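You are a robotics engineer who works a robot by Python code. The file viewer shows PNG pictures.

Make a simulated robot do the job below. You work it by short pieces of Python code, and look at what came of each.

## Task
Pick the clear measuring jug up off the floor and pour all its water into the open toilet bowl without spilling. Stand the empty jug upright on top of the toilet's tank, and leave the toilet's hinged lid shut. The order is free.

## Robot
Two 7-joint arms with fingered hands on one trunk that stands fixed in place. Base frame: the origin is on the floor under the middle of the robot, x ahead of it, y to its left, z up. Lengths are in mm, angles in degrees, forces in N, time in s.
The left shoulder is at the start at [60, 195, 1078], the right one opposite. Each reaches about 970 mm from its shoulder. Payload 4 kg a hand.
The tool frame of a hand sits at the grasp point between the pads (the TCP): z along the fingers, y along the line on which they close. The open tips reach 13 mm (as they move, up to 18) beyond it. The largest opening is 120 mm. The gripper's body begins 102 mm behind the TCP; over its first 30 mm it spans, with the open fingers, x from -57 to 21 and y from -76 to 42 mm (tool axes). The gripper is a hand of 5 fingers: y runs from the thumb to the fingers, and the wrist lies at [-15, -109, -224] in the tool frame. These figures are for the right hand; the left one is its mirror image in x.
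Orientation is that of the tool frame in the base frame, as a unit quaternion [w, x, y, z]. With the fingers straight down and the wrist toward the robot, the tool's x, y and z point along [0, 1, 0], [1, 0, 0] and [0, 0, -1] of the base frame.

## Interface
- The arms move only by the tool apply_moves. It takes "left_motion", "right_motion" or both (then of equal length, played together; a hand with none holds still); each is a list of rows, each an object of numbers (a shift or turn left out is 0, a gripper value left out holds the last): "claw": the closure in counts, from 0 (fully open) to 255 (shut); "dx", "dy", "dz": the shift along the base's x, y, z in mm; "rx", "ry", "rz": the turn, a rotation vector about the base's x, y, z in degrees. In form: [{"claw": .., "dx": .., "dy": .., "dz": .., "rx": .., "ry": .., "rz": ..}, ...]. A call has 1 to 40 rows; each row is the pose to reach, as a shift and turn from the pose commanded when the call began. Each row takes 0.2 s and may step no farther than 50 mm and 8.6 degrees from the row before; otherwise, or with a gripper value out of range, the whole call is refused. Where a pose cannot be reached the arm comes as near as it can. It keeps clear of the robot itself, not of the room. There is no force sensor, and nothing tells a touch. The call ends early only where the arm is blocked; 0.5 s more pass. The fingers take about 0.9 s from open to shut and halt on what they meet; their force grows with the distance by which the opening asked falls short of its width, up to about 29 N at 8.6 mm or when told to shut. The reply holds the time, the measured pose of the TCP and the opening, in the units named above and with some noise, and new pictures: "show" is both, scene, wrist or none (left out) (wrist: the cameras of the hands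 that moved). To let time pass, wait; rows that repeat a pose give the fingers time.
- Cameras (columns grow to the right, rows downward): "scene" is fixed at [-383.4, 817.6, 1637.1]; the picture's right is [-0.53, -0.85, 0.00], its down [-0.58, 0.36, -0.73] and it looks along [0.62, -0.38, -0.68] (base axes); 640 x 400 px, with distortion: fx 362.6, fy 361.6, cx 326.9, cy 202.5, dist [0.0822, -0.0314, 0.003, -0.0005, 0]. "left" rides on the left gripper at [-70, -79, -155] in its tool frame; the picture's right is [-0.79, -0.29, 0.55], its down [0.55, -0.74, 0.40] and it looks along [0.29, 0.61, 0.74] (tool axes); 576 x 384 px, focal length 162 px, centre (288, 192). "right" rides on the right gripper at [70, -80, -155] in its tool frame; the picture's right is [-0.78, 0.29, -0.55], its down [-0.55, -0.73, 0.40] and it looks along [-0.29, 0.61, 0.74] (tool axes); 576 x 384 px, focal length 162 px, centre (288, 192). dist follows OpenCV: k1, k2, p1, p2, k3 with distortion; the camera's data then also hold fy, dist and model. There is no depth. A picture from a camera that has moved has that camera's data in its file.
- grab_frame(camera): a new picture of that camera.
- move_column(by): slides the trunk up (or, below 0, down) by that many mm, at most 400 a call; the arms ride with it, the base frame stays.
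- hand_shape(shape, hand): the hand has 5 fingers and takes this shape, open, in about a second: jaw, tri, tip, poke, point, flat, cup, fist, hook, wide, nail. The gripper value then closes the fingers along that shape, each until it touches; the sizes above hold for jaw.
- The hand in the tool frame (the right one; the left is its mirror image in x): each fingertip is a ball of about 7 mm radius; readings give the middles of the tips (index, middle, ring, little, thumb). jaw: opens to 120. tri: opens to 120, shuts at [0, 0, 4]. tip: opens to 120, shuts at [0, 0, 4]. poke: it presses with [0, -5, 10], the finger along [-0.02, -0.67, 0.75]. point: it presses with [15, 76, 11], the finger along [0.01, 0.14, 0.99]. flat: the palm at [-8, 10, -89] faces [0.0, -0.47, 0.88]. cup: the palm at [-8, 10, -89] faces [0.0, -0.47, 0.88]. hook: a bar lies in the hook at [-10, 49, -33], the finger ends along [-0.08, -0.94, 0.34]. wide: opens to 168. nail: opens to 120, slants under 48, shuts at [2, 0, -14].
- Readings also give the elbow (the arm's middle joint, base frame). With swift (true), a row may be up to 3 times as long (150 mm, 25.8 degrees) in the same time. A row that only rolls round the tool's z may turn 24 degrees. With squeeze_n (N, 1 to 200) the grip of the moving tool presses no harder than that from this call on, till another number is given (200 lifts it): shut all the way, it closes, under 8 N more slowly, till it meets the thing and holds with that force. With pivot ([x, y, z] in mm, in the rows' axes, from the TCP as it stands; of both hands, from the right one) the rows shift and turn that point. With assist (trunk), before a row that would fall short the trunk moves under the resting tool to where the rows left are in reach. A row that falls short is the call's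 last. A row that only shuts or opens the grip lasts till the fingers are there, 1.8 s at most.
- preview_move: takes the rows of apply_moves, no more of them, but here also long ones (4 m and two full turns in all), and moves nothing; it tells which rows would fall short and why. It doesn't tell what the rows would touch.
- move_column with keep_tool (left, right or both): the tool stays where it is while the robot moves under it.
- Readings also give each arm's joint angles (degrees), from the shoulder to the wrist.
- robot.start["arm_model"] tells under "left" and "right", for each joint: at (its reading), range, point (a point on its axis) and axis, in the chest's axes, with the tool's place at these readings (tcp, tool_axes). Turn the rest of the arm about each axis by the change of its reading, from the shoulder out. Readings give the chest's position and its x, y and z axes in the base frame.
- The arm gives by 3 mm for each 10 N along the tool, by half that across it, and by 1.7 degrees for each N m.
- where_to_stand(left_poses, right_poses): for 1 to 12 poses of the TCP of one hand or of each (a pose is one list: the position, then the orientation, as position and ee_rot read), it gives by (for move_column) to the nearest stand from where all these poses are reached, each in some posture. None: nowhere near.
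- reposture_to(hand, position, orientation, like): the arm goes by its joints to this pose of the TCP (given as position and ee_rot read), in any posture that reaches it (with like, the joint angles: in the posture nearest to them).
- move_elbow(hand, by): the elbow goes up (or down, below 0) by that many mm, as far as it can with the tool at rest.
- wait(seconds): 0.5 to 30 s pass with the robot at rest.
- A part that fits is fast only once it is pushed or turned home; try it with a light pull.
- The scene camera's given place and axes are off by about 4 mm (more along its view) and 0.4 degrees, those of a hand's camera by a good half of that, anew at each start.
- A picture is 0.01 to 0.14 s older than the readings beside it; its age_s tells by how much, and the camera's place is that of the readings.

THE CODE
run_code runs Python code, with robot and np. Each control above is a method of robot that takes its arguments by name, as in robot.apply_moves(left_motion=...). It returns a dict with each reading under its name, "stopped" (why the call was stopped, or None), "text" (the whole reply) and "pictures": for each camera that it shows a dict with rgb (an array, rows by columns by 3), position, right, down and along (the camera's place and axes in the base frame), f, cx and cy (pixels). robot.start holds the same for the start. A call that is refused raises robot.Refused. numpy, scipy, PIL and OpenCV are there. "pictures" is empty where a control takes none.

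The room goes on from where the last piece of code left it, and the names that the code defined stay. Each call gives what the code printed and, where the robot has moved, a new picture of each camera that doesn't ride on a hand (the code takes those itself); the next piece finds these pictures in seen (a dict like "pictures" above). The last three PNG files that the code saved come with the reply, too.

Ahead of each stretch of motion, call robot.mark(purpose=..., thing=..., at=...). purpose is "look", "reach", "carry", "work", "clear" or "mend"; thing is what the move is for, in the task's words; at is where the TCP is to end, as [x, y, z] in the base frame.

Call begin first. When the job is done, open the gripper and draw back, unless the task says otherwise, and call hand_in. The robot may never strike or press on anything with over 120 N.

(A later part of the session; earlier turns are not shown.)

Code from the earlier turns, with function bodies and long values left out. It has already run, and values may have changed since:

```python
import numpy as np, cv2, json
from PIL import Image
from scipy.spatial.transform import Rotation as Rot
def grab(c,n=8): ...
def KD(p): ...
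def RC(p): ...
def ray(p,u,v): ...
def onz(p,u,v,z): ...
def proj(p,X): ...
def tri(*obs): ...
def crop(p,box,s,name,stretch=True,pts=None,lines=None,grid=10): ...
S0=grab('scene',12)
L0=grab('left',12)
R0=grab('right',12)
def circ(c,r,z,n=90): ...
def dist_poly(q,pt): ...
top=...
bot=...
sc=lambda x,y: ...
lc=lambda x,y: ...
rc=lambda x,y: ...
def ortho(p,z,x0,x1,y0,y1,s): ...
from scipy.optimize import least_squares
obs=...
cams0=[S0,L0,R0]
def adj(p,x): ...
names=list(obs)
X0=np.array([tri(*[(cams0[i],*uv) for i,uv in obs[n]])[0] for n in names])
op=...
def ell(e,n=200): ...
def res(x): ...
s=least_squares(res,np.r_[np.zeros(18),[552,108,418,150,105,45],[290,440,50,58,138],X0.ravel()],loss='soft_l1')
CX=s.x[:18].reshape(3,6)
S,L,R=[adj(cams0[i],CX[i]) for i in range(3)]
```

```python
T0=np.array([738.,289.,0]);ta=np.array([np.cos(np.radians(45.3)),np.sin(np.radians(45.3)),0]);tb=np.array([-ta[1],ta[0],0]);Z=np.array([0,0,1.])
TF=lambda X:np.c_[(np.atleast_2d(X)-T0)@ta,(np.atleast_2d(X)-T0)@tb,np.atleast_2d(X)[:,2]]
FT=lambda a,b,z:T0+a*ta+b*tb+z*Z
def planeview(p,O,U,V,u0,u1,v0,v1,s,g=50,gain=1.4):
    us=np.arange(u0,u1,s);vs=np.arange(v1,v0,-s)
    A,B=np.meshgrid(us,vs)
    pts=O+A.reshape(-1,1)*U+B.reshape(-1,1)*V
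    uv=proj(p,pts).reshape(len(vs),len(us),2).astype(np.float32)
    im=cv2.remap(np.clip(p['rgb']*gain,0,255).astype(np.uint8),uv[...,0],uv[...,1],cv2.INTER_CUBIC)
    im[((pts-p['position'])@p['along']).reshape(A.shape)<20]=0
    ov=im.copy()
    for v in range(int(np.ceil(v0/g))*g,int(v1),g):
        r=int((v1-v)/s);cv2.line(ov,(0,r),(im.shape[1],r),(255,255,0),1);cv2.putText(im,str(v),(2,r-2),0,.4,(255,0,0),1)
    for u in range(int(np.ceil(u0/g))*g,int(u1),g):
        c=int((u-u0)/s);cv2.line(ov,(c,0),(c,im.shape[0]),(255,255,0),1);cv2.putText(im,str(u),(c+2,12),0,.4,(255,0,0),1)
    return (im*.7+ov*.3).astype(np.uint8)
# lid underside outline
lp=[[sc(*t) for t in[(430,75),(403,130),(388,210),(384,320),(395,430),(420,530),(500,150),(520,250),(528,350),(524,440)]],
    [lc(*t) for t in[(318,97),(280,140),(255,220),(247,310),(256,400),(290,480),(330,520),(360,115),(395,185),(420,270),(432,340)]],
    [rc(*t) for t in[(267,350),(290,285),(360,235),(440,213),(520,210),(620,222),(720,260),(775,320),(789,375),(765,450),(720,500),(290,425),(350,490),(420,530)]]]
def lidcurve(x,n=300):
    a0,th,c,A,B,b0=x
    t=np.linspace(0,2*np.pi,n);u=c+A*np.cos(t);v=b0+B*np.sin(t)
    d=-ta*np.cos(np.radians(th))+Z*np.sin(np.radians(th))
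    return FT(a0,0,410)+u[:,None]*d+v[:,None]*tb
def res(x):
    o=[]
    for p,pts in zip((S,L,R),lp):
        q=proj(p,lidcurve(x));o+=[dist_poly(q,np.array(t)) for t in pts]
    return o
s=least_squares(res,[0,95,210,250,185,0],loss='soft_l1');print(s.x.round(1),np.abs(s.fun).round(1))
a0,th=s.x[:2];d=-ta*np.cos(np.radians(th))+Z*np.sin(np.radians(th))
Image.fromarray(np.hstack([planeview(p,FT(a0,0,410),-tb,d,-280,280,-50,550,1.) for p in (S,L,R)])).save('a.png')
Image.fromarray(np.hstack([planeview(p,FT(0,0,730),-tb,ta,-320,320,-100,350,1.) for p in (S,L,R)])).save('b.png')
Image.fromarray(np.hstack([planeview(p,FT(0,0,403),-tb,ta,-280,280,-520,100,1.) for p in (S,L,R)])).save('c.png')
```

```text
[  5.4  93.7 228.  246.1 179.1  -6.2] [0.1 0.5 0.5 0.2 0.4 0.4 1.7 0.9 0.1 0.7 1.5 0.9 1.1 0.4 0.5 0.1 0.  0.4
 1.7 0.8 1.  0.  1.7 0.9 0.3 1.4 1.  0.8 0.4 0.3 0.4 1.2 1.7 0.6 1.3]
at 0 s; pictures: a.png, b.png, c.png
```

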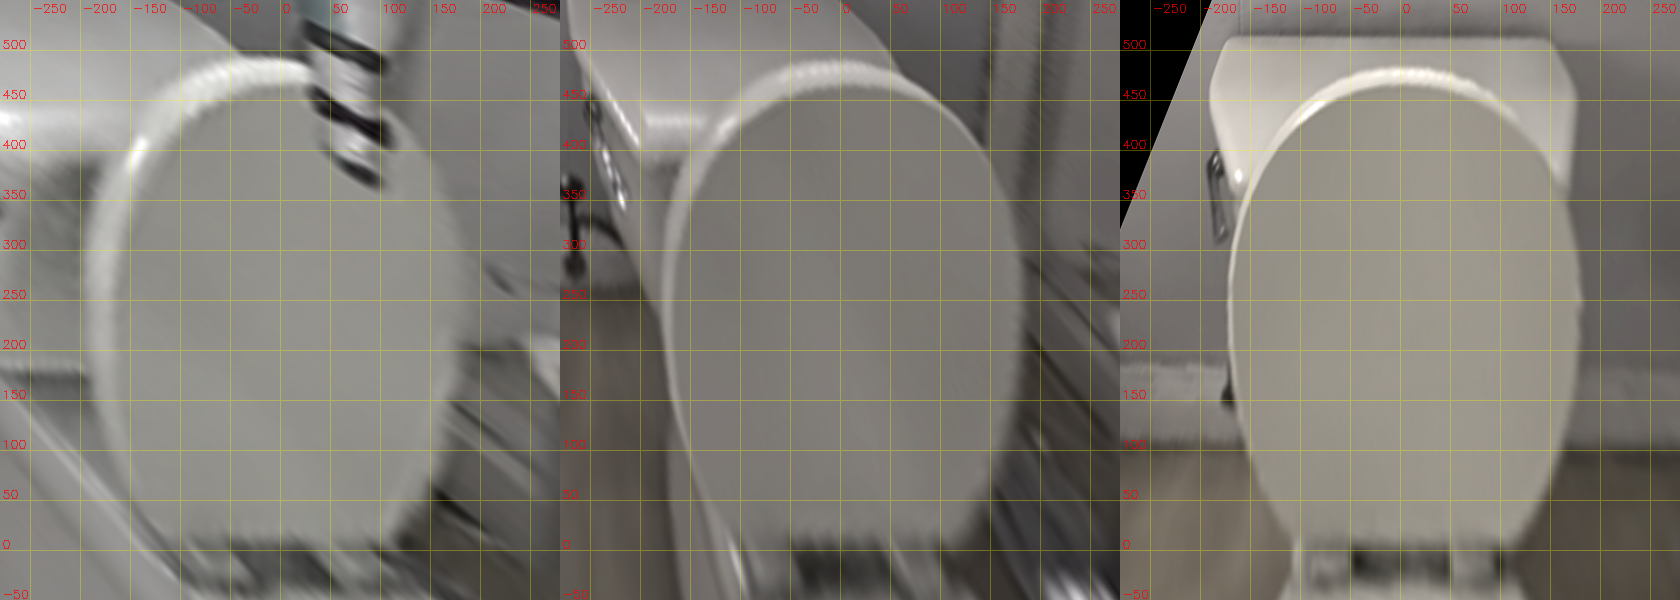

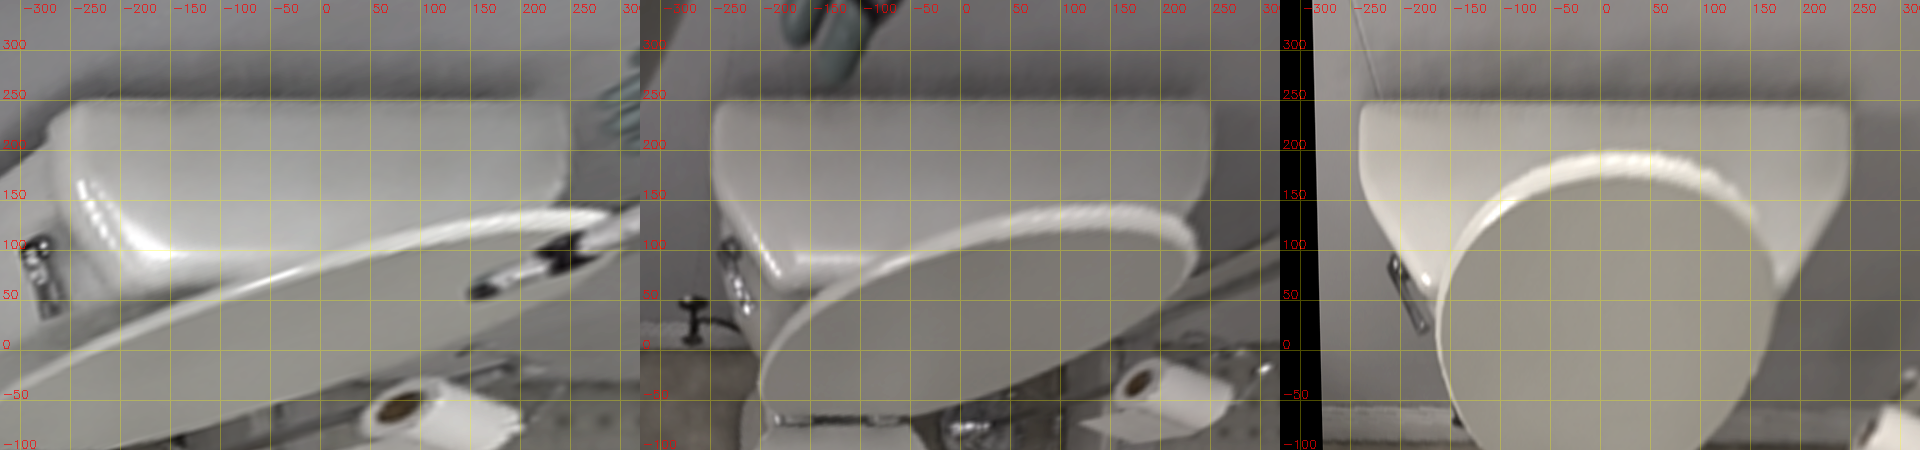

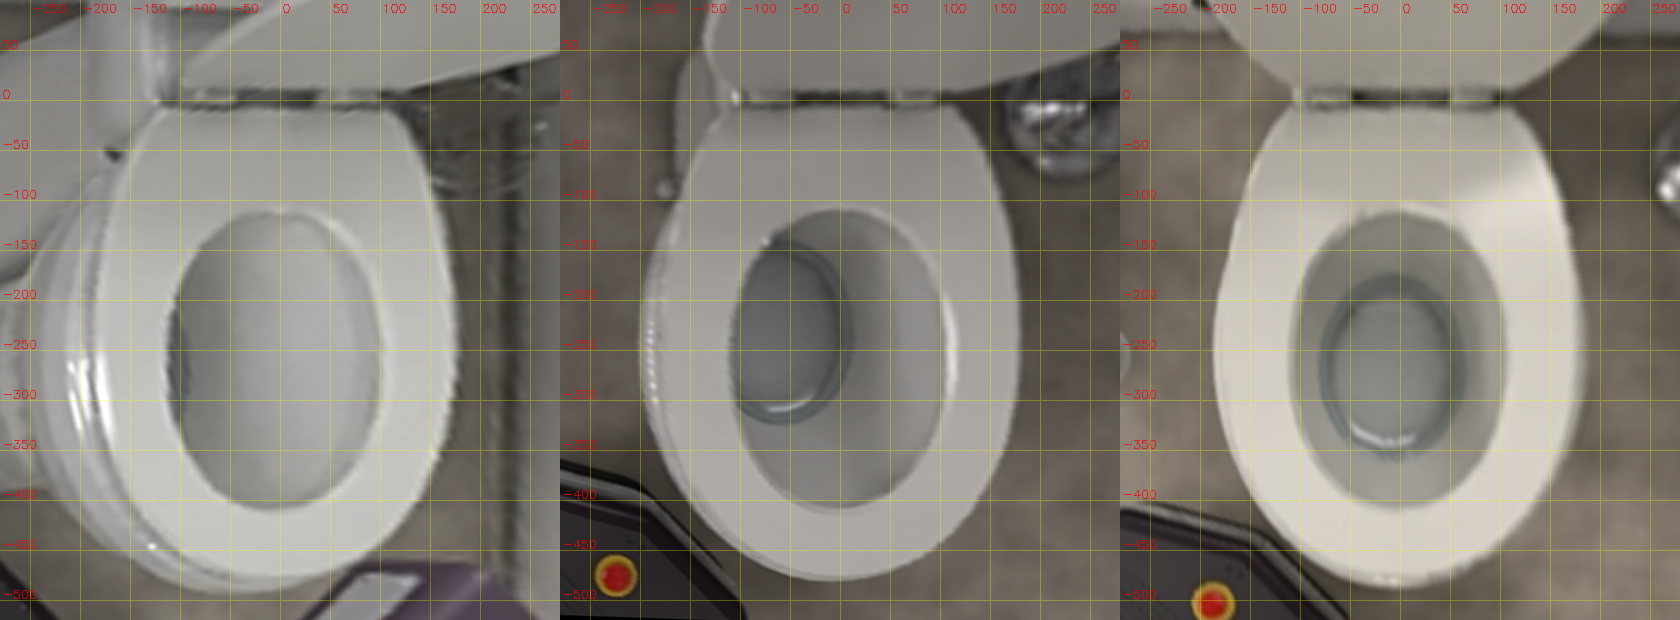

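```python
crop(S0,(150,300,420,400),5,'a.png',grid=20)
crop(L0,(120,280,480,384),4,'b.png',grid=20)
crop(S0,(0,0,330,260),4,'c.png',grid=20)
r=robot.preview_move(left_motion=[dict(dx=-100,dy=0,dz=-300)]);print(r)
print(robot.where_to_stand(left_poses=[[290,438,100,0,.707,.707,0]]))
```

```text
{'stopped': None, 'text': 'every row is in reach\nleft fingertips at the last pose, as now bent (base frame): [[440.0, 437.0, 776.0], [440.0, 454.0, 776.0], [441.0, 471.0, 781.0], [442.0, 486.0, 799.0], [306.0, 443.0, 779.0]]', 'every row is in reach': '', 'left fingertips at the last pose, as now bent (base frame)': [[440.0, 437.0, 776.0], [440.0, 454.0, 776.0], [441.0, 471.0, 781.0], [442.0, 486.0, 799.0], [306.0, 443.0, 779.0]], 'pictures': {}}
{'stopped': None, 'text': 'by: -300.0', 'by': -300.0, 'pictures': {}}
at 0 s; pictures: scene, a.png, b.png, c.png
```

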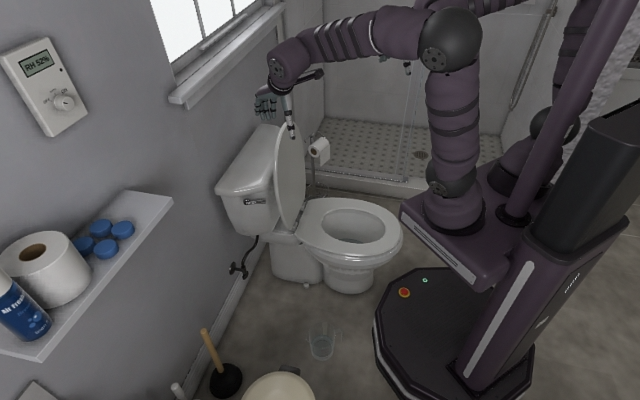

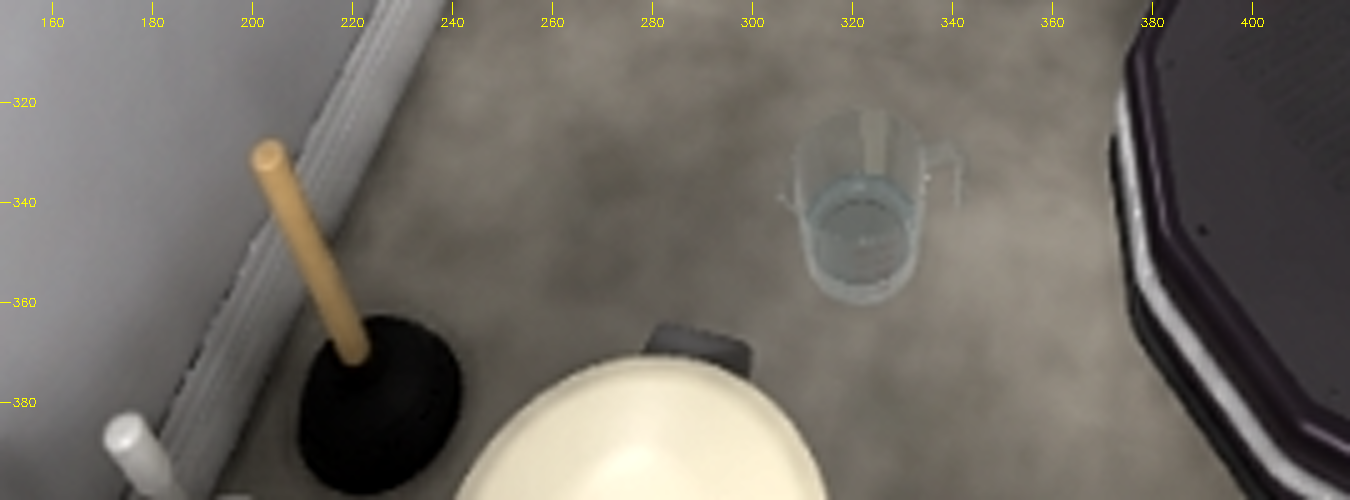

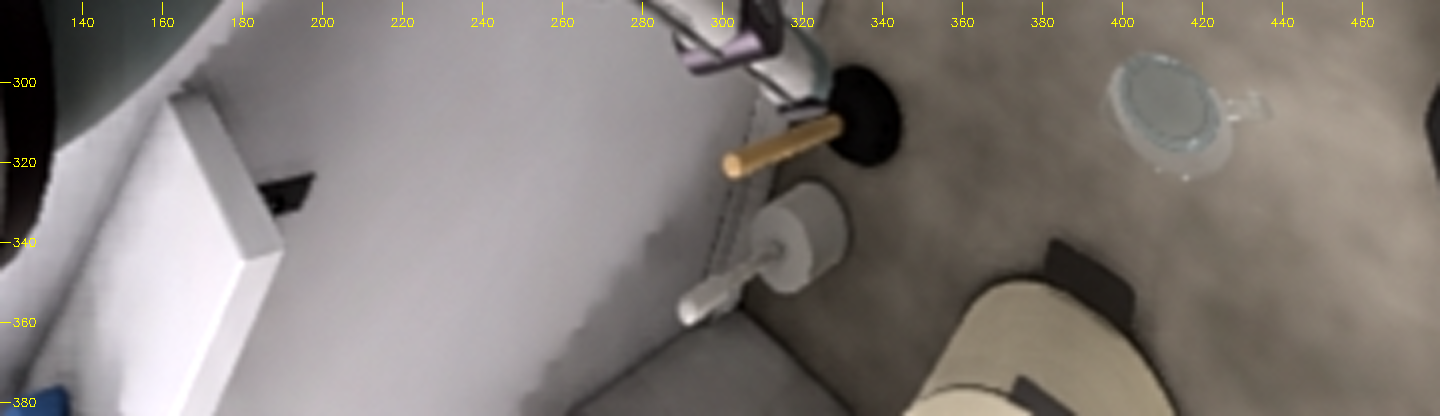

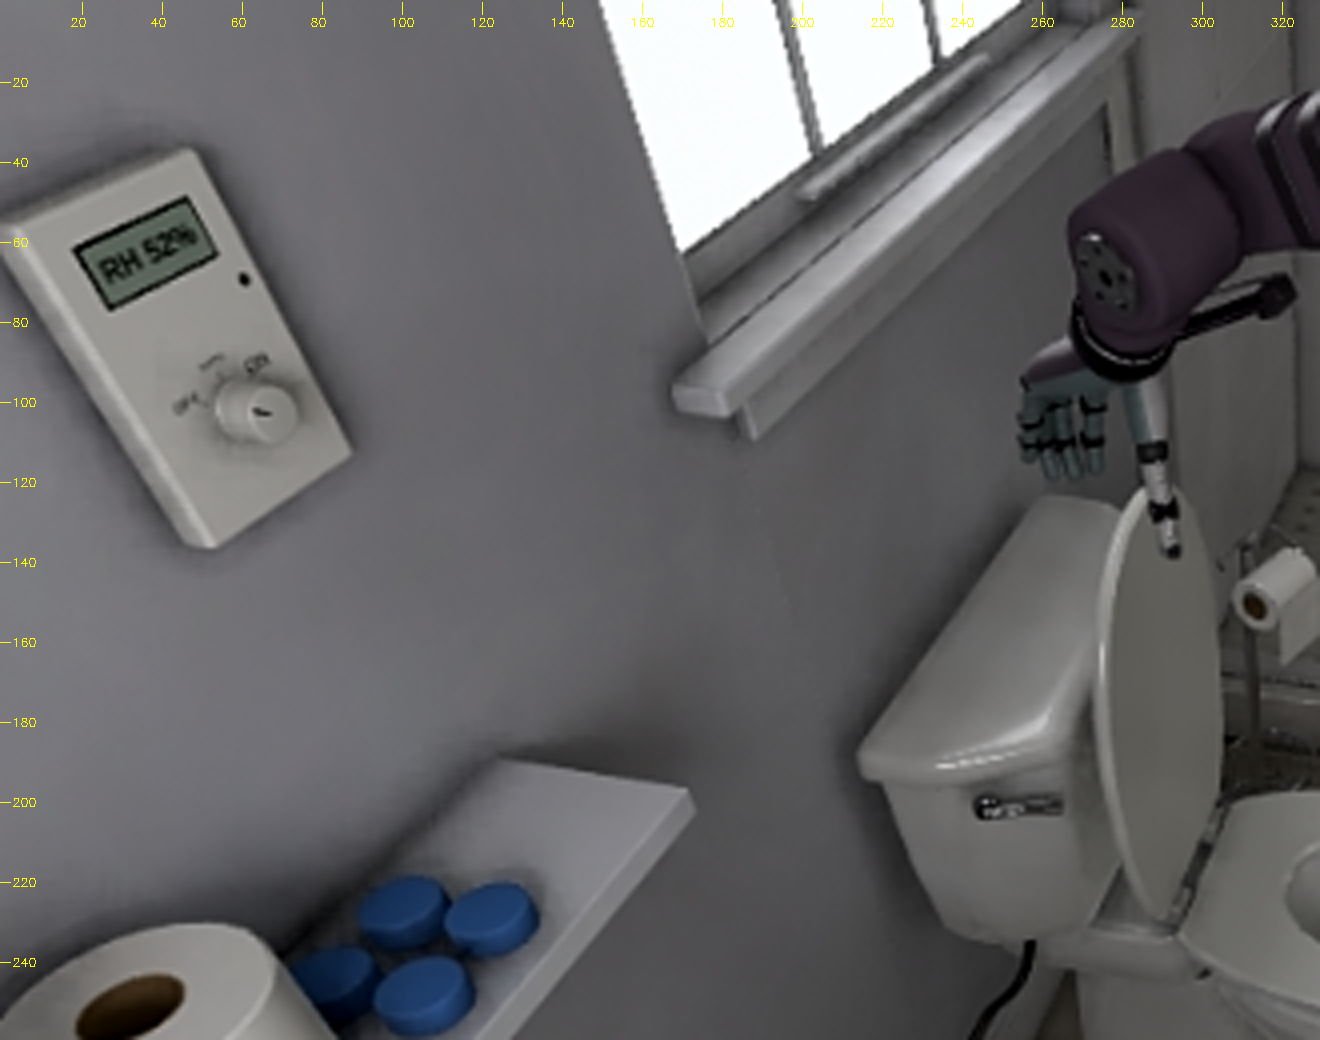

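```python
X,e=tri((S,171.5,196.5),(L,180,344));print('shelf front corner',X,e,TF(X))
X,e=tri((S,124,188.5),(L,161,303));print('shelf back corner',X,e,TF(X))
X,e=tri((S,281,364.5),(L,383,339));print('pedal',X,e)
X,e=tri((S,300,370),(L,403.5,353));print('pedal',X,e)
X,e=tri((S,174.5,386),(L,291.5,357.5));print('brush',X,e)
def onplane(p,u,v,O,n):
    o,d=ray(p,u,v);return o+d*((O-o)@n)/(d@n)
print('sill',TF(onplane(S,168,96,FT(268,0,0),ta)),TF(onplane(S,181,98,FT(225,0,0),ta)))
for z in (250,300,350,400):
    A=np.array([onz(S,u,v,z)[:2] for u,v in[(241,399),(250,384),(265,374),(280,370.5),(298,375),(310,387),(315,399)]])
    B=np.array([onz(L,u,v,z)[:2] for u,v in[(347,382),(352,377),(361,375.5),(370,378),(377,383)]])
    c=least_squares(lambda x:np.linalg.norm(A-x[:2],axis=1)-x[2],[100,700,120]).x
    print(z,c.round(),(np.linalg.norm(B-c[:2],axis=1)-c[2]).round())
print('base edge',[onz(S,u,v,120).round() for u,v in[(374,318),(376,360),(400,399)]],[onz(R,u,v,240).round() for u,v in[(138,313),(172,322),(187,350),(85,325)]])
AM=robot.start['arm_model']
def rotm(ax,deg): return Rot.from_rotvec(np.array(ax)/np.linalg.norm(ax)*np.radians(deg)).as_matrix()
def rod(a,t):
    K=np.array([[0,-a[2],a[1]],[a[2],0,-a[0]],[-a[1],a[0],0]]);return np.eye(3)+np.sin(t)*K+(1-np.cos(t))*K@K
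MD={h:dict(at=np.array(AM[h]['at']),rg=np.array(AM[h]['range']),pt=np.array(AM[h]['point']),ax=np.array(AM[h]['axis'])/np.linalg.norm(AM[h]['axis'],axis=1)[:,None],tcp=np.array(AM[h]['tcp']),R=np.array(AM[h]['tool_axes']).T) for h in AM}
def fk(h,q,cz):
    m=MD[h];Rm=np.eye(3);t=np.array([1.7,1.1,cz]);P_=[];A_=[]
    for i in range(7):
        P_.append(Rm@m['pt'][i]+t);A_.append(Rm@m['ax'][i])
        Ri=rod(m['ax'][i],np.radians(q[i]-m['at'][i]))
        t=t+Rm@(m['pt'][i]-Ri@m['pt'][i]);Rm=Rm@Ri
    return Rm@m['tcp']+t,Rm@m['R'],np.array(P_),np.array(A_)
p,Rm,P_,A_=fk('left',MD['left']['at'],1077.1);print(p,Rm.round(2),P_.round(),np.linalg.norm(np.diff(P_,axis=0),axis=1))
p,Rm,P_,A_=fk('left',np.zeros(7),1077.1);print(p,Rm.round(2),P_.round(),A_.round(2))
```

```text
shelf front corner [431.08050345 792.26630289 999.67930924] [0.4, 0.4] [[141.83587524 572.15306823 999.67930924]]
shelf back corner [ 528.61638328  887.95451712 1000.34568159] [0.8, 0.8] [[ 278.45722879  570.13119917 1000.34568159]]
pedal [236.28717204 633.02191548 182.64873357] [18.5, 18.5]
pedal [178.58169512 579.91861431 185.28377002] [18.1, 18.1]
brush [285.97801702 990.92192697 378.59422219] [0.3, 0.3]
sill [[ 268.          299.50365683 1130.95932532]] [[ 225.          302.94010551 1131.77669788]]
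250 [ 84. 738. 136.] [-28. -43. -65. -77. -84.]
300 [ 67. 741. 131.] [-21. -25. -33. -38. -43.]
350 [ 50. 744. 126.] [-1.  3.  4.  3. -1.]
400 [ 34. 747. 121.] [28. 37. 43. 44. 40.]
base edge [array([237., 193., 120.]), array([ 84., 300., 120.]), array([-79., 310., 120.])] [array([307.,  79., 240.]), array([313., -62., 240.]), array([ 242., -181.,  240.]), array([234., 206., 240.])]
[ 473.9  442.9 1081.2] [[-0.  1.  0.]
 [ 1.  0.  0.]
 [ 0.  0. -1.]] [[  61.  138.  921.]
 [  60.  195. 1078.]
 [  46.  227. 1177.]
 [  49.  315. 1411.]
 [ 162.  352. 1403.]
 [ 365.  458. 1305.]
 [ 407.  458. 1249.]] [166.24105991 105.66498947 249.52164235 119.28847388 249.16608919
  70.0404169 ]
[ 107.4782711   566.67510311 1953.36522362] [[ 0.   -0.8   0.6 ]
 [ 0.94  0.21  0.27]
 [-0.34  0.56  0.75]] [[  61.  138.  921.]
 [  61.  195. 1078.]
 [  60.  231. 1177.]
 [  98.  315. 1409.]
 [  60.  354. 1515.]
 [  60.  497. 1719.]
 [  60.  521. 1785.]] [[-0.    0.34  0.94]
 [ 0.    0.94 -0.34]
 [ 0.   -0.34 -0.94]
 [ 0.    0.94 -0.34]
 [ 0.   -0.34 -0.94]
 [ 0.    0.94 -0.34]
 [ 0.   -0.34 -0.94]]
at 0 s; pictures: none, as the robot has not moved
```

```python
from scipy.spatial.transform import Slerp
JC=np.array([291.,438.7,0]);SPAZ=77.
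def az(d): return np.array([np.cos(np.radians(d)),np.sin(np.radians(d)),0])
def Rz(d): return rotm([0,0,1],d)
def ik(h,p,Rd,q0,cz,it=60,qref=None,k=0.0):
    q=np.array(q0,float);rg=MD[h]['rg']
    for _ in range(it):
        x,Rm,P_,A_=fk(h,q,cz)
        e=np.r_[(p-x)/300,Rot.from_matrix(Rd@Rm.T).as_rotvec()]
        J=np.vstack([np.cross(A_,x-P_).T/300,A_.T])
        Ji=J.T@np.linalg.inv(J@J.T+1e-3*np.eye(6))
        dq=Ji@e
        mid=rg.mean(1);hw=(rg[:,1]-rg[:,0])/2
        g=-((q-mid)/hw)**5*k
        dq+=(np.eye(7)-Ji@J)@g
        dq*=min(1,0.3/max(np.abs(dq).max(),1e-9))
        q=np.clip(q+np.degrees(dq),rg[:,0]+1,rg[:,1]-1)
        if np.linalg.norm(e)<1e-3 and _>1: break
    x,Rm,_,_=fk(h,q,cz)
    return q,np.linalg.norm(x-p)+300*np.linalg.norm(Rot.from_matrix(Rd@Rm.T).as_rotvec())
def sdbox(P,lo,hi):
    d=np.maximum(np.array(lo)-P,P-np.array(hi));return np.linalg.norm(np.maximum(d,0),axis=1)+np.minimum(d.max(1),0)
def sdcyl(P,c,r,z0,z1):
    d=np.c_[np.linalg.norm(P[:,:2]-c,axis=1)-r,np.maximum(z0-P[:,2],P[:,2]-z1)];return np.linalg.norm(np.maximum(d,0),axis=1)+np.minimum(d.max(1),0)
def env(P,lid=94):
    T=TF(P);o={}
    o['floor']=P[:,2];o['wall']=275-T[:,0]
    o['base']=sdcyl(P,np.zeros(2),322,0,255)
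    o['bin']=sdcyl(P,np.array([50,744]),130,0,360)
    o['plunger']=sdcyl(P,np.array([393,854]),20,0,425)
    o['tank']=sdbox(T,[50,-250,380],[260,250,738])
    o['shelf']=sdbox(T,[140,570,940],[280,1200,1120])
    o['sill']=sdbox(T,[222,-400,1070],[280,305,1140])
    e=np.sqrt(((T[:,0]+245)/245)**2+(T[:,1]/192)**2);dd=(e-1)*np.hypot(T[:,0]+245,T[:,1])/np.maximum(e,1e-6)
    d=np.c_[dd+np.clip(340-T[:,2],0,150)*.4,T[:,2]-405];o['bowl']=np.linalg.norm(np.maximum(d,0),axis=1)+np.minimum(d.max(1),0)
    o['ped']=sdbox(T,[-150,-120,0],[260,120,400])
    if lid is not None:
        c,s_=np.cos(np.radians(lid)),np.sin(np.radians(lid));u=-T[:,0]*c+(T[:,2]-410)*s_;n=T[:,0]*s_+(T[:,2]-410)*c
        e=np.sqrt(((u-228)/247)**2+(T[:,1]/182)**2);dd=(e-1)*np.hypot(u-228,T[:,1])/np.maximum(e,1e-6)
        d=np.c_[dd,np.maximum(-n,n-25)];o['lid']=np.linalg.norm(np.maximum(d,0),axis=1)+np.minimum(d.max(1),0)
    return o
HS=np.array([[15,-67,-168,45],[15,-109,-224,62],[-70,-79,-160,25],[15,-25,-135,38],[0,15,-105,22],[35,15,-105,22],[0,-50,-100,25]],float)
def body(h,q,cz):
    x,Rm,P_,A_=fk(h,q,cz);H=HS.copy()
    if h=='right':H[:,0]*=-1
    pts=[x+H[:,:3]@Rm.T];rs=[H[:,3]]
    t=np.linspace(0,1,6)[:,None]
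    pts+=[P_[1]*(1-t)+P_[3]*t,P_[3]*(1-t)+P_[5]*t];rs+=[np.full(6,68),np.linspace(68,55,6)]
    return np.vstack(pts),np.concatenate(rs)
def clear(h,q,cz,lid=94):
    P,r=body(h,q,cz);o=env(P,lid);o={k:(v-r).min() for k,v in o.items()}
    idx=np.r_[0:7,14:19]
    o['chest']=(sdbox(P[idx],[-150,-220,cz-250],[150,220,cz-130])-r[idx]).min()
    k=min(o,key=o.get);return round(o[k]),k
def margin(h,q):
    rg=MD[h]['rg'];m=np.minimum(q-rg[:,0],rg[:,1]-q);return round(m.min()),int(m.argmin())+1
def interp(keys,step=30,ang=6):
    out=[]
    for (p0,R0_,c0),(p1,R1_,c1) in zip(keys[:-1],keys[1:]):
        rv=Rot.from_matrix(R1_@R0_.T).as_rotvec();n=int(max(np.linalg.norm(p1-p0)/step,np.degrees(np.linalg.norm(rv))/ang,1))+1
        for t in np.linspace(0,1,n+1)[1:]: out.append((p0+(p1-p0)*t,Rot.from_rotvec(rv*t).as_matrix()@R0_,c0+(c1-c0)*t))
    return out
def simpath(h,q,path,k=.02,lid=94):
    worst=(999,'');wm=(999,0);we=0
    for p,Rm,cz in path:
        q,e=ik(h,p,Rm,q,cz,it=25,k=k);we=max(we,e);worst=min(worst,clear(h,q,cz,lid));wm=min(wm,margin(h,q))
    return q,round(we),worst,wm
Rdown=np.array([[0,1,0],[1,0,0],[0,0,-1.]]).T
def graspR(yaz,lean):
    R_=Rz(yaz)@Rdown
    y=R_[:,1];sg=np.sign(np.cross(y,R_[:,2])@az(SPAZ))
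    return rotm(y,sg*lean)@R_
BC=np.array([554,105,0.])
q0=MD['left']['at'];p0=np.array([475.4,444.4,1080.6])
for yaz in(-35,-13,10,125,145,167):
  for lean in(0,20,35):
    Rg=graspR(yaz,lean);pg=JC+[0,0,92];cz=1077-330
    q,*a=simpath('left',q0,interp([(p0,Rdown,1077),(pg+[0,0,600],Rg,cz+150),(pg+[0,0,100],Rg,cz),(pg,Rg,cz)],60,10))
    print(yaz,lean,'pick',q.round(),a)
    for psi in(77,110,135):
        R1=Rz(psi-SPAZ)@Rg;keys=[(pg,Rg,cz),(pg+[0,0,460],Rg,1077)]
        axis=np.cross(Z,az(psi))
        for t in(0,40,70,110):
            Rt=rotm(axis,t);lip=BC+[0,0,{0:600,40:530,70:480,110:470}[t]]
            keys.append((lip-Rt@(az(psi)*68+Z*44),Rt@R1,1077))
        q2,*a=simpath('left',q,interp(keys,60,10));print('     pour',psi,q2.round(),a)
```

```text
-35 0 pick [  65.   78.   -4.   79.   71.   34. -170.] [19, (89, 'bin'), (1, 7)]
     pour 77 [  75.  117.  102.   53.  139.  -73. -171.] [612, (-6, 'lid'), (1, 2)]
     pour 110 [ 42. 117.  22.   5.  86.  96. -76.] [345, (16, 'lid'), (1, 2)]
     pour 135 [  36.  117.   14.   45.  -63. -106.   59.] [268, (26, 'bowl'), (1, 2)]
-35 20 pick [ -77.  -83. -144.  104.  -27.  -12. -123.] [39, (70, 'base'), (1, 2)]
     pour 77 [-128.  -83. -146.   47.   45.   75.  -82.] [431, (-10, 'lid'), (1, 1)]
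     pour 110 [-119.  -83. -146.   92.  -94.  -72.   37.] [471, (37, 'lid'), (1, 1)]
     pour 135 [-125.  -83. -146.  101.  -75.  -97.   14.] [561, (62, 'lid'), (1, 1)]
-35 35 pick [ -74.  -83. -146.  110.  -47.  -30. -119.] [119, (47, 'base'), (1, 2)]
     pour 77 [-121.  -83. -146.   81. -125.  -54.   64.] [395, (28, 'lid'), (1, 1)]
     pour 110 [-119.  -83. -146.  101.  -78.  -64.   19.] [583, (60, 'chest'), (1, 1)]
     pour 135 [-128.  -83. -146.  108.  -58.  -96.    4.] [620, (63, 'chest'), (1, 1)]
-13 0 pick [ -82.  -83. -143.   97.   -2.   -5. -112.] [0, (89, 'base'), (1, 2)]
     pour 77 [-128.  -83. -146.   41.   41.   80.  -51.] [492, (-30, 'lid'), (1, 1)]
     pour 110 [-121.  -83. -146.   86. -100.  -74.   69.] [523, (18, 'lid'), (1, 1)]
     pour 135 [-125.  -83. -146.   96.  -80.  -95.   46.] [599, (49, 'lid'), (1, 1)]
-13 20 pick [ -81.  -83. -146.  108.  -23.  -34. -109.] [101, (42, 'base'), (1, 2)]
     pour 77 [-128.  -83. -146.   50.   34.   64.  -58.] [389, (-12, 'lid'), (1, 1)]
     pour 110 [-118.  -83. -146.   95.  -89.  -55.   54.] [538, (40, 'lid'), (1, 1)]
     pour 135 [-123.  -83. -146.  104.  -64.  -81.   32.] [597, (53, 'base'), (1, 1)]
-13 35 pick [ 41.  95. -16. 106. -10. -82. -57.] [327, (7, 'base'), (1, 4)]
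     pour 77 [ 53. 106.  45.  53.  12.  50. -55.] [0, (13, 'base'), (12, 2)]
     pour 110 [ 92. 117.  62.  92. -48.   9. -23.] [126, (13, 'base'), (1, 2)]
     pour 135 [ 43. 102.  19.  97. -40. -77.  33.] [0, (13, 'base'), (3, 2)]
10 0 pick [ -81.  -83. -144.  104.  -12.  -26.  -86.] [27, (83, 'base'), (1, 2)]
     pour 77 [-128.  -83. -146.   46.   31.   69.  -28.] [427, (-16, 'lid'), (1, 1)]
     pour 110 [-119.  -83. -146.   91.  -97.  -58.   88.] [465, (33, 'lid'), (1, 1)]
     pour 135 [-124.  -83. -146.  100.  -70.  -81.   64.] [534, (56, 'lid'), (1, 1)]
10 20 pick [ 82.  85.  23. 109. -12. -59. -82.] [156, (38, 'base'), (1, 4)]
     pour 77 [  62.  117.   84.   36.  133.  -70. -171.] [303, (-8, 'tank'), (1, 2)]
     pour 110 [ 62. 108.  38.  62.  44.  37. -56.] [0, (42, 'base'), (4, 2)]
     pour 135 [ 78. 117.  40.  94. -73. -36.  46.] [0, (42, 'base'), (1, 2)]
10 35 pick [ 78.  92.  22. 106. -11. -76. -92.] [182, (-8, 'base'), (1, 4)]
     pour 77 [  62.  117.   83.   42.  121.  -65. -171.] [257, (-4, 'lid'), (1, 2)]
     pour 110 [ 49.  95.  22.  69.  69.  34. -70.] [6, (20, 'base'), (1, 2)]
     pour 135 [ 87. 117.  56.  96. -19. -14. -22.] [299, (20, 'base'), (1, 2)]
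125 0 pick [  91.  102.   37.  101. -149.   92.  171.] [85, (64, 'bowl'), (1, 4)]
     pour 77 [ 32. 117. 119.  23. -90. 114.  99.] [209, (-40, 'lid'), (1, 2)]
     pour 110 [ 41. 117.  97.  20. -55.  96.  99.] [437, (-21, 'lid'), (1, 2)]
     pour 135 [ 66. 117.  59.  60. -19.  56.  97.] [947, (22, 'lid'), (1, 2)]
125 20 pick [128. -83. 146. 127.  29. -26. 140.] [652, (-39, 'bowl'), (1, 1)]
     pour 77 [128. -83. 127.  74.  87. 113.  44.] [774, (3, 'bowl'), (1, 1)]
     pour 110 [128. -83. 129.  95. 115. 114.  47.] [768, (3, 'bowl'), (1, 1)]
     pour 135 [128. -83. 132. 108. 143. 114.  63.] [689, (3, 'bowl'), (1, 1)]
125 35 pick [128. -83. 146. 126.  48. -37. 139.] [698, (-21, 'bowl'), (1, 1)]
     pour 77 [128. -66. 146.  80. 163. -55. -96.] [938, (20, 'bowl'), (1, 1)]
     pour 110 [128. -83. 125. 102. 123. 113.  63.] [699, (20, 'bowl'), (1, 1)]
     pour 135 [128. -83. 128. 113. 149. 112.  80.] [670, (20, 'bowl'), (1, 1)]
145 0 pick [  6.  99. -35.  95. -28.  16. 170.] [59, (24, 'bowl'), (1, 4)]
     pour 77 [ 38. 117. 124.  36. -87. 114. 124.] [349, (-65, 'lid'), (1, 2)]
     pour 110 [ 36. 117. 127.  14. -80. 111. 114.] [242, (-60, 'lid'), (1, 2)]
     pour 135 [ 27. 117. -33.  20. 100.  98.  94.] [242, (45, 'bowl'), (1, 2)]
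145 20 pick [128. -83. 146. 115.  68.  -3. 107.] [629, (-49, 'bowl'), (1, 1)]
     pour 77 [128. -83. 130.  66.  76. 114.  62.] [784, (-22, 'bowl'), (1, 1)]
     pour 110 [128. -83. 131.  87. 102. 114.  61.] [791, (-22, 'bowl'), (1, 1)]
     pour 135 [128. -83. 134. 101. 128. 114.  69.] [736, (-22, 'bowl'), (1, 1)]
145 35 pick [128. -83. 144. 115.  54.  -2. 142.] [631, (-56, 'bowl'), (1, 1)]
     pour 77 [128. -83. 127.  72.  81. 108.  74.] [704, (-15, 'bowl'), (1, 1)]
     pour 110 [128. -83. 125.  92. 108. 114.  77.] [717, (-15, 'bowl'), (1, 1)]
     pour 135 [128. -83. 127. 106. 133. 114.  88.] [768, (-15, 'bowl'), (1, 1)]
167 0 pick [ 17.  93. -27.  87. -19.  29. 171.] [45, (54, 'bowl'), (1, 7)]
     pour 77 [ 32. 117. 134.  24. -89. 114. 141.] [389, (-53, 'lid'), (1, 2)]
     pour 110 [ 38. 117. 146.  25. -87. 114. 140.] [359, (-52, 'tank'), (1, 2)]
     pour 135 [ 34. 117. -67.   3. 137. 108. 122.] [273, (23, 'lid'), (1, 2)]
167 20 pick [128. -83. 139. 110.  60.  22. 130.] [629, (-48, 'bowl'), (1, 1)]
     pour 77 [128. -83. 137.  58.  66. 114.  80.] [826, (-3, 'bowl'), (1, 1)]
     pour 110 [128. -83. 135.  78.  92. 114.  75.] [836, (-3, 'bowl'), (1, 1)]
     pour 135 [128. -83. 138.  93. 114. 114.  74.] [815, (-3, 'bowl'), (1, 1)]
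167 35 pick [128. -83. 144. 111.  34.  16. 171.] [619, (-53, 'bowl'), (1, 1)]
     pour 77 [128. -83. 131.  61.  68. 114.  92.] [742, (-9, 'bowl'), (1, 1)]
     pour 110 [128. -83. 129.  81.  95. 114.  92.] [751, (-9, 'bowl'), (1, 1)]
     pour 135 [128. -83. 130.  96. 117. 114.  95.] [886, (-9, 'bowl'), (1, 1)]
at 0 s; pictures: none, as the robot has not moved
```

```python
import time
def sideR(alpha,pitch):
    z=az(alpha)*np.cos(np.radians(pitch))-Z*np.sin(np.radians(pitch));y=az(alpha+90);return np.c_[np.cross(y,z),y,z]
cands={f'top{y}/{l}':graspR(y,l) for y in(-30,-13,10) for l in(0,20,35)}
cands.update({f'side{a}/{p}':sideR(a,p) for a,p in[(-50,20),(-50,40),(-60,60),(30,60),(40,70),(77,70)]})
t0=time.time()
for nm,Rg in cands.items():
    pg=JC+[0,0,92];cz=1077-500
    q,*a=simpath('left',q0,interp([(p0,Rdown,1077),(pg+[0,0,180],Rg,cz),(pg,Rg,cz)],80,12),k=.1)
    print(nm,'pick',q.round(),a)
    if a[0]>5: continue
    for psi in(45,77,110,135) if not nm.startswith('side-5') else(0,45,77):
      for czp in(577,777):
        R1=Rz(psi-SPAZ)@Rg;keys=[(pg,Rg,cz),(pg+[0,0,460],Rg,czp)]
        axis=np.cross(Z,az(psi))
        for t in(0,40,70,110):
            Rt=rotm(axis,t);lip=BC+[0,0,{0:600,40:530,70:480,110:470}[t]]
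            keys.append((lip-Rt@(az(psi)*68+Z*44),Rt@R1,czp))
        q2,*a=simpath('left',q,interp(keys,100,15),k=.1)
        if a[0]<10:print('     pour',psi,czp,q2.round(),a)
print(time.time()-t0)
```

```text
top-30/0 pick [  59.   51.   -9.  107.   79.   36. -171.] [8, (91, 'bin'), (1, 7)]
top-30/20 pick [ -72.  -62. -133.  129.   -2.  -18. -131.] [0, (61, 'base'), (3, 4)]
     pour 135 577 [118. -62. 133. 141.  27. -91.  99.] [0, (40, 'bowl'), (1, 4)]
top-30/35 pick [ -63.  -72. -132.  135.  -17.  -32. -139.] [105, (32, 'base'), (1, 4)]
top-13/0 pick [  32.   63.  -45.  113.  113.   63. -171.] [0, (89, 'base'), (1, 7)]
     pour 45 577 [  1.  57. -21.  74.  88. 113. -29.] [0, (-9, 'bowl'), (2, 6)]
     pour 45 777 [ 16.  84.  -8.  51.  76. 109. -35.] [0, (-9, 'bowl'), (4, 7)]
     pour 77 577 [-10.  50. -39. 101. 112. 107. -45.] [0, (-7, 'bowl'), (7, 7)]
     pour 77 777 [ 38.  74.  17.  81.  74.  78. -58.] [0, (-7, 'bowl'), (4, 7)]
     pour 110 577 [-24.  50. -51. 127. 145. 108. -57.] [0, (-2, 'bowl'), (7, 6)]
     pour 110 777 [  9.  74. -22. 104. 134. 109. -78.] [0, (-2, 'bowl'), (4, 7)]
top-13/20 pick [ 36.  61. -21. 137. -25. -70. -45.] [199, (40, 'base'), (1, 4)]
top-13/35 pick [ 72.  62.  14. 138. -18. -72. -91.] [234, (7, 'base'), (1, 4)]
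top10/0 pick [ -75.  -61. -133.  128.    8.  -28.  -93.] [0, (74, 'base'), (3, 4)]
     pour 135 577 [124. -58. 136. 143.  13. -91. 138.] [0, (39, 'bowl'), (3, 4)]
top10/20 pick [ 128.  -83.  142.  146.   13. -103.   42.] [768, (-58, 'bowl'), (1, 1)]
top10/35 pick [128. -83. 146. 146.  30. -76.  24.] [521, (-51, 'bowl'), (1, 1)]
side-50/20 pick [  73.   78.  -21.   82.   97.   89. -100.] [0, (19, 'bin'), (21, 6)]
     pour 0 577 [18. 48.  6. 83. 55. 99. 56.] [0, (17, 'lid'), (16, 6)]
     pour 0 777 [ 20.  75.  -1.  64.  53. 100.  44.] [0, (16, 'lid'), (15, 6)]
     pour 45 577 [ 31.  34.  13. 119.  89.  67.  26.] [0, (19, 'bin'), (8, 4)]
     pour 45 777 [ 38.  66.  11. 101.  81.  68.  12.] [0, (19, 'bin'), (15, 4)]
     pour 77 777 [ 62.  86.  30. 114. 107.  57. -35.] [0, (19, 'bin'), (4, 4)]
side-50/40 pick [  61.   70.  -30.   99.  109.   80. -115.] [0, (48, 'bin'), (22, 4)]
     pour 0 577 [ 14.  58.   7.  65.  49. 113.  50.] [0, (-16, 'lid'), (2, 6)]
     pour 0 777 [ 18.  85.   7.  43.  40. 114.  42.] [0, (-16, 'lid'), (1, 6)]
     pour 45 577 [ 27.  39.  11. 105.  73.  75.  29.] [0, (22, 'bowl'), (8, 4)]
     pour 45 777 [27. 68.  2. 87. 71. 80. 15.] [0, (22, 'bowl'), (7, 4)]
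side-60/60 pick [  50.   63.  -35.  108.  114.   69. -131.] [0, (73, 'bin'), (19, 4)]
     pour 45 577 [63. 71. 74. 98. 13. 58. 51.] [0, (2, 'bowl'), (10, 4)]
     pour 45 777 [22. 75. -0. 70. 65. 92.  7.] [0, (2, 'bowl'), (7, 4)]
     pour 135 577 [118. -64. 143. 135.  39. -86. 168.] [0, (5, 'bowl'), (2, 2)]
side30/60 pick [ 59.  69.  19. 126.  38. -88.  36.] [46, (-10, 'base'), (1, 4)]
side40/70 pick [128. -83. 142. 133.  36. -14. 125.] [384, (-32, 'bowl'), (1, 1)]
side77/70 pick [128. -83. 128. 119.  52.  29. 131.] [389, (-58, 'bowl'), (1, 1)]
4.8078813552856445
at 0 s; pictures: none, as the robot has not moved
```

```python
def q2R(q): return Rot.from_quat([q[1],q[2],q[3],q[0]]).as_matrix()
def R2q(Rm): x,y,z,w=Rot.from_matrix(Rm).as_quat();return [float(w),float(x),float(y),float(z)]
CMD={'left':(np.array([475.4,444.4,1080.6]),q2R([0,.70711,.70711,0])),'right':(np.array([528.,-5.8,1134.8]),q2R([0,.70711,.70711,0]))}
def rows(h,poses,claws=None,base=None):
    p0,R0_=base or CMD[h];out=[]
    for i,(p,Rm) in enumerate(poses):
        d=np.array(p)-p0;rv=np.degrees(Rot.from_matrix(Rm@R0_.T).as_rotvec())
        r=dict(dx=float(d[0]),dy=float(d[1]),dz=float(d[2]),rx=float(rv[0]),ry=float(rv[1]),rz=float(rv[2]))
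        if claws is not None and claws[i] is not None:r['claw']=float(claws[i])
        out.append(r)
    return out
def seq(Rg,psi,c1,c2,tmax=108):
    pg=JC+[0,0,92]
    ks=[(pg+[0,0,150+c1],Rg),(pg+[0,0,c1],Rg),(pg+[0,0,c1+460-(c1-c2)],Rg)]
    R1=Rz(psi-SPAZ)@Rg;axis=np.cross(Z,az(psi))
    for t in(0,40,70,90,tmax):
        Rt=rotm(axis,t);lip=BC+[0,0,{0:600,40:530,70:480,90:475,tmax:475}[t]+c2]
        ks.append((lip-Rt@(az(psi)*68+Z*44),Rt@R1))
    return ks
for yaz,lean in[(-13,20),(-25,15),(-13,10)]:
  for c1,c2 in[(400,300),(350,350),(400,400)]:
    for psi in(77,105):
        r=robot.preview_move(left_motion=rows('left',seq(graspR(yaz,lean),psi,c1,c2)))
        print(yaz,lean,c1,c2,psi,r['text'].split('left fingertips')[0].strip()[:500])
```

```text
-13 20 400 300 77 left hand would fall short: row 4, 5, 7, 8 (row 4: joint 4, 7 at its end (1 is at the shoulder); short by 430.0 mm and 0.0 degrees; another posture of the arm reaches the last pose; with assist the robot looks for a place from which the rows are in reach)
-13 20 400 300 105 left hand would fall short: row 4, 5 (row 4: joint 4 at its end (1 is at the shoulder); short by 450.0 mm and 26.0 degrees; another posture of the arm reaches the last pose; with assist the robot looks for a place from which the rows are in reach)
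-13 20 350 350 77 left hand would fall short: row 4 (row 4: joint 4 at its end (1 is at the shoulder); short by 410.0 mm and 0.0 degrees; another posture of the arm reaches the last pose; with assist the robot looks for a place from which the rows are in reach)
-13 20 350 350 105 left hand would fall short: row 4, 5 (row 4: joint 4 at its end (1 is at the shoulder); short by 435.0 mm and 26.0 degrees; another posture of the arm reaches the last pose; with assist the robot looks for a place from which the rows are in reach)
-13 20 400 400 77 left hand would fall short: row 4, 5, 7, 8 (row 4: the arm would meet the other arm; short by 27.0 mm and 0.0 degrees; another posture of the arm reaches the last pose; with assist the robot looks for a place from which the rows are in reach)
-13 20 400 400 105 left hand would fall short: row 4, 5, 7, 8 (row 4: the arm would meet the other arm; short by 114.0 mm and 7.0 degrees; another posture of the arm reaches the last pose; with assist the robot looks for a place from which the rows are in reach)
-25 15 400 300 77 left hand would fall short: row 4 (row 4: the arm would meet the other arm; short by 35.0 mm and 0.0 degrees; another posture of the arm reaches the last pose; with assist the robot looks for a place from which the rows are in reach)
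-25 15 400 300 105 left hand would fall short: row 4, 5 (row 4: the arm would meet the other arm; short by 96.0 mm and 6.0 degrees; another posture of the arm reaches the last pose; with assist the robot looks for a place from which the rows are in reach)
-25 15 350 350 77 left hand would fall short: row 7, 8 (row 7: joint 2, 7 at its end (1 is at the shoulder); short by 9.0 mm and 7.0 degrees; another posture of the arm reaches the last pose; with assist the robot looks for a place from which the rows are in reach)
-25 15 350 350 105 left hand would fall short: row 4, 5, 6, 7, 8 (row 4: the arm would meet the other arm; short by 48.0 mm and 3.0 degrees; another posture of the arm reaches the last pose; with assist the robot looks for a place from which the rows are in reach)
-25 15 400 400 77 left hand would fall short: row 4, 5, 6, 7, 8 (row 4: the arm would meet the other arm; short by 15.0 mm and 0.0 degrees; another posture of the arm reaches the last pose; with assist the robot looks for a place from which the rows are in reach)
-25 15 400 400 105 left hand would fall short: row 4, 5, 8 (row 4: the arm would meet the other arm; short by 81.0 mm and 5.0 degrees; another posture of the arm reaches the last pose; with assist the robot looks for a place from which the rows are in reach)
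-13 10 400 300 77 left hand would fall short: row 5, 6, 7, 8 (row 5: joint 1 at its end (1 is at the shoulder); short by 17.0 mm and 33.0 degrees; another posture of the arm reaches the last pose; with assist the robot looks for a place from which the rows are in reach)
-13 10 400 300 105 left hand would fall short: row 4, 5 (row 4: the arm would meet the other arm; short by 45.0 mm and 3.0 degrees; another posture of the arm reaches the last pose; with assist the robot looks for a place from which the rows are in reach)
-13 10 350 350 77 left hand would fall short: row 5, 6, 7, 8 (row 5: joint 1 at its end (1 is at the shoulder); short by 17.0 mm and 34.0 degrees; another posture of the arm reaches the last pose; with assist the robot looks for a place from which the rows are in reach)
-13 10 350 350 105 left hand would fall short: row 4, 5 (row 4: the arm would meet the other arm; short by 58.0 mm and 4.0 degrees; another posture of the arm reaches the last pose; with assist the robot looks for a place from which the rows are in reach)
-13 10 400 400 77 left hand would fall short: row 4, 6, 7, 8 (row 4: the arm would meet the other arm; short by 12.0 mm and 0.0 degrees; another posture of the arm reaches the last pose; with assist the robot looks for a place from which the rows are in reach)
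-13 10 400 400 105 left hand would fall short: row 4, 5, 8 (row 4: the arm would meet the other arm; short by 97.0 mm and 6.0 degrees; another posture of the arm reaches the last pose; with assist the robot looks for a place from which the rows are in reach)
at 0 s; pictures: scene
```

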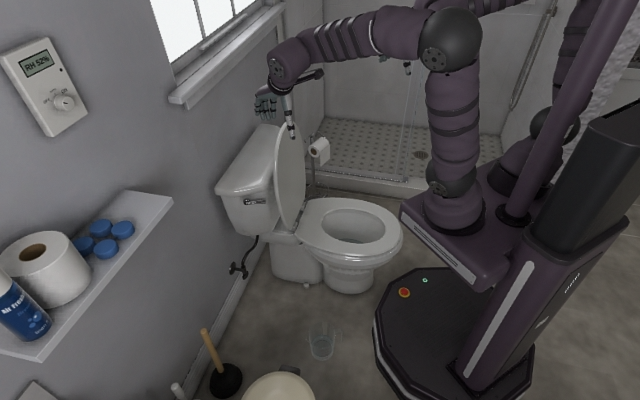

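```python
def body(h,q,cz):
    x,Rm,P_,A_=fk(h,q,cz);H=HS.copy()
    if h=='right':H[:,0]*=-1
    pts=[x+H[:,:3]@Rm.T];rs=[H[:,3]]
    t=np.linspace(0,1,6)[:,None]
    W=P_[4]+A_[4]*((P_[5]-P_[4])@A_[4])
    pts+=[P_[1]*(1-t)+P_[3]*t,P_[3]*(1-t)+W*t];rs+=[np.full(6,68),np.linspace(68,50,6)]
    return np.vstack(pts),np.concatenate(rs)
def pourkeys(Rg,psi,cz,zg=68,al=-35):
    R1=Rz(psi-SPAZ)@Rg;axis=np.cross(Z,az(psi));ks=[]
    for t in(0,40,70,90,108):
        Rt=rotm(axis,t);lip=BC+az(psi)*(-10)+[0,0,{0:585,40:540,70:490,90:475,108:470}[t]]
        ks.append((lip-Rt@(az(psi)*68+Z*(136-zg)),Rt@R1,cz))
    return ks
for al,pt in[(-35,15),(-35,22)]:
  Rg=sideR(al,pt);pg=JC+[0,0,68]
  for cz in(577,677):
    pre=pg-az(al)*100+[0,0,50]
    q,*a=simpath('left',q0,interp([(p0,Rdown,1077),(p0,Rdown,cz),(np.array([330,490,400.]),Rg,cz),(pre,Rg,cz),(pg,Rg,cz)],60,10),k=.1)
    print(al,pt,cz,'pick',q.round(),a,fk('left',q,cz)[2][3].round())
    for psi in(0,20,45):
      for czp in(677,777,877):
        keys=[(pg,Rg,cz),(np.array([380,420,480.]),Rz((psi-77)*.5)@Rg,czp)]+pourkeys(Rg,psi,czp)
        q2,*a=simpath('left',q,interp(keys,60,12),k=.1)
        print('     pour',psi,czp,q2.round(),a)
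```

```text
-35 15 577 pick [ 111.   86.   24.   82.   69.   60. -100.] [591, (-28, 'bin'), (1, 1)] [-50. 507. 451.]
     pour 0 677 [24. 48. 11. 91. 39. 84. 57.] [0, (-16, 'bin'), (21, 1)]
     pour 0 777 [21. 61.  3. 83. 41. 84. 48.] [0, (-16, 'bin'), (22, 1)]
     pour 0 877 [22. 76. -1. 70. 41. 85. 44.] [0, (-15, 'bin'), (22, 1)]
     pour 20 677 [ 31.  41.  15. 107.  53.  65.  49.] [0, (-8, 'bin'), (21, 1)]
     pour 20 777 [28. 55.  7. 99. 55. 66. 40.] [0, (-8, 'bin'), (21, 1)]
     pour 20 877 [28. 71.  3. 87. 55. 68. 34.] [0, (-8, 'bin'), (22, 1)]
     pour 45 677 [ 87.  93.  70. 125. 123. -21. -52.] [0, (6, 'bin'), (7, 4)]
     pour 45 777 [ 92. 104.  60. 117. 125. -24. -70.] [0, (7, 'bin'), (14, 2)]
     pour 45 877 [ 51.  74.  23. 103.  69.  41.  15.] [0, (8, 'bin'), (21, 1)]
-35 15 677 pick [108. 103.  27.  57.  59.  63. -91.] [432, (-29, 'bin'), (1, 1)] [-24. 461. 459.]
     pour 0 677 [25. 48. 12. 91. 39. 83. 57.] [0, (-15, 'bin'), (23, 1)]
     pour 0 777 [22. 61.  4. 83. 40. 83. 48.] [0, (-15, 'bin'), (22, 2)]
     pour 0 877 [23. 76.  0. 70. 40. 85. 44.] [0, (-14, 'bin'), (20, 2)]
     pour 20 677 [ 32.  41.  16. 107.  53.  65.  50.] [0, (-8, 'bin'), (22, 1)]
     pour 20 777 [29. 55.  8. 99. 54. 65. 40.] [0, (-8, 'bin'), (22, 2)]
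     pour 20 877 [29. 71.  3. 87. 55. 68. 35.] [0, (-7, 'bin'), (20, 2)]
     pour 45 677 [ 87.  92.  69. 125. 125. -20. -54.] [0, (8, 'bin'), (7, 4)]
     pour 45 777 [ 92. 104.  61. 117. 124. -25. -70.] [0, (8, 'bin'), (14, 2)]
     pour 45 877 [ 51.  74.  24. 103.  68.  41.  16.] [0, (8, 'bin'), (20, 2)]
-35 22 577 pick [ 113.   83.   26.   88.   71.   52. -107.] [565, (-23, 'bin'), (1, 1)] [-60. 511. 472.]
     pour 0 677 [23. 51. 12. 85. 36. 89. 55.] [0, (-11, 'bin'), (20, 1)]
     pour 0 777 [20. 64.  4. 77. 37. 89. 47.] [0, (-11, 'bin'), (20, 1)]
     pour 0 877 [21. 79. -0. 63. 38. 91. 43.] [0, (-10, 'bin'), (21, 1)]
     pour 20 677 [ 29.  44.  15. 102.  49.  70.  49.] [0, (-3, 'bin'), (19, 1)]
     pour 20 777 [26. 58.  6. 94. 51. 71. 40.] [0, (-3, 'bin'), (20, 1)]
     pour 20 877 [26. 73.  2. 81. 51. 73. 35.] [0, (-2, 'bin'), (20, 1)]
     pour 45 677 [ 86.  96.  71. 121. 129. -29. -63.] [0, (10, 'bin'), (5, 4)]
     pour 45 777 [ 90. 105.  62. 113. 130. -32. -79.] [0, (10, 'bin'), (13, 2)]
     pour 45 877 [46. 73. 20. 98. 63. 47. 20.] [0, (11, 'bin'), (17, 7)]
-35 22 677 pick [111. 100.  29.  66.  59.  54. -98.] [425, (-25, 'bin'), (1, 1)] [-42. 471. 480.]
     pour 0 677 [24. 51. 14. 85. 35. 88. 56.] [0, (-11, 'bin'), (20, 1)]
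     pour 0 777 [21. 64.  5. 77. 36. 88. 47.] [0, (-9, 'bin'), (21, 1)]
     pour 0 877 [22. 79.  1. 63. 37. 90. 43.] [0, (-8, 'bin'), (21, 1)]
     pour 20 677 [ 30.  44.  16. 102.  48.  70.  49.] [0, (-2, 'bin'), (19, 1)]
     pour 20 777 [27. 58.  7. 94. 50. 71. 40.] [0, (-1, 'bin'), (20, 1)]
     pour 20 877 [27. 73.  3. 81. 51. 73. 35.] [0, (-1, 'bin'), (21, 1)]
     pour 45 677 [ 86.  95.  71. 121. 130. -29. -64.] [0, (12, 'bin'), (4, 4)]
     pour 45 777 [ 90. 104.  62. 113. 131. -32. -80.] [0, (13, 'bin'), (14, 2)]
     pour 45 877 [46. 73. 20. 98. 63. 47. 20.] [0, (14, 'bin'), (15, 7)]
at 0 s; pictures: none, as the robot has not moved
```

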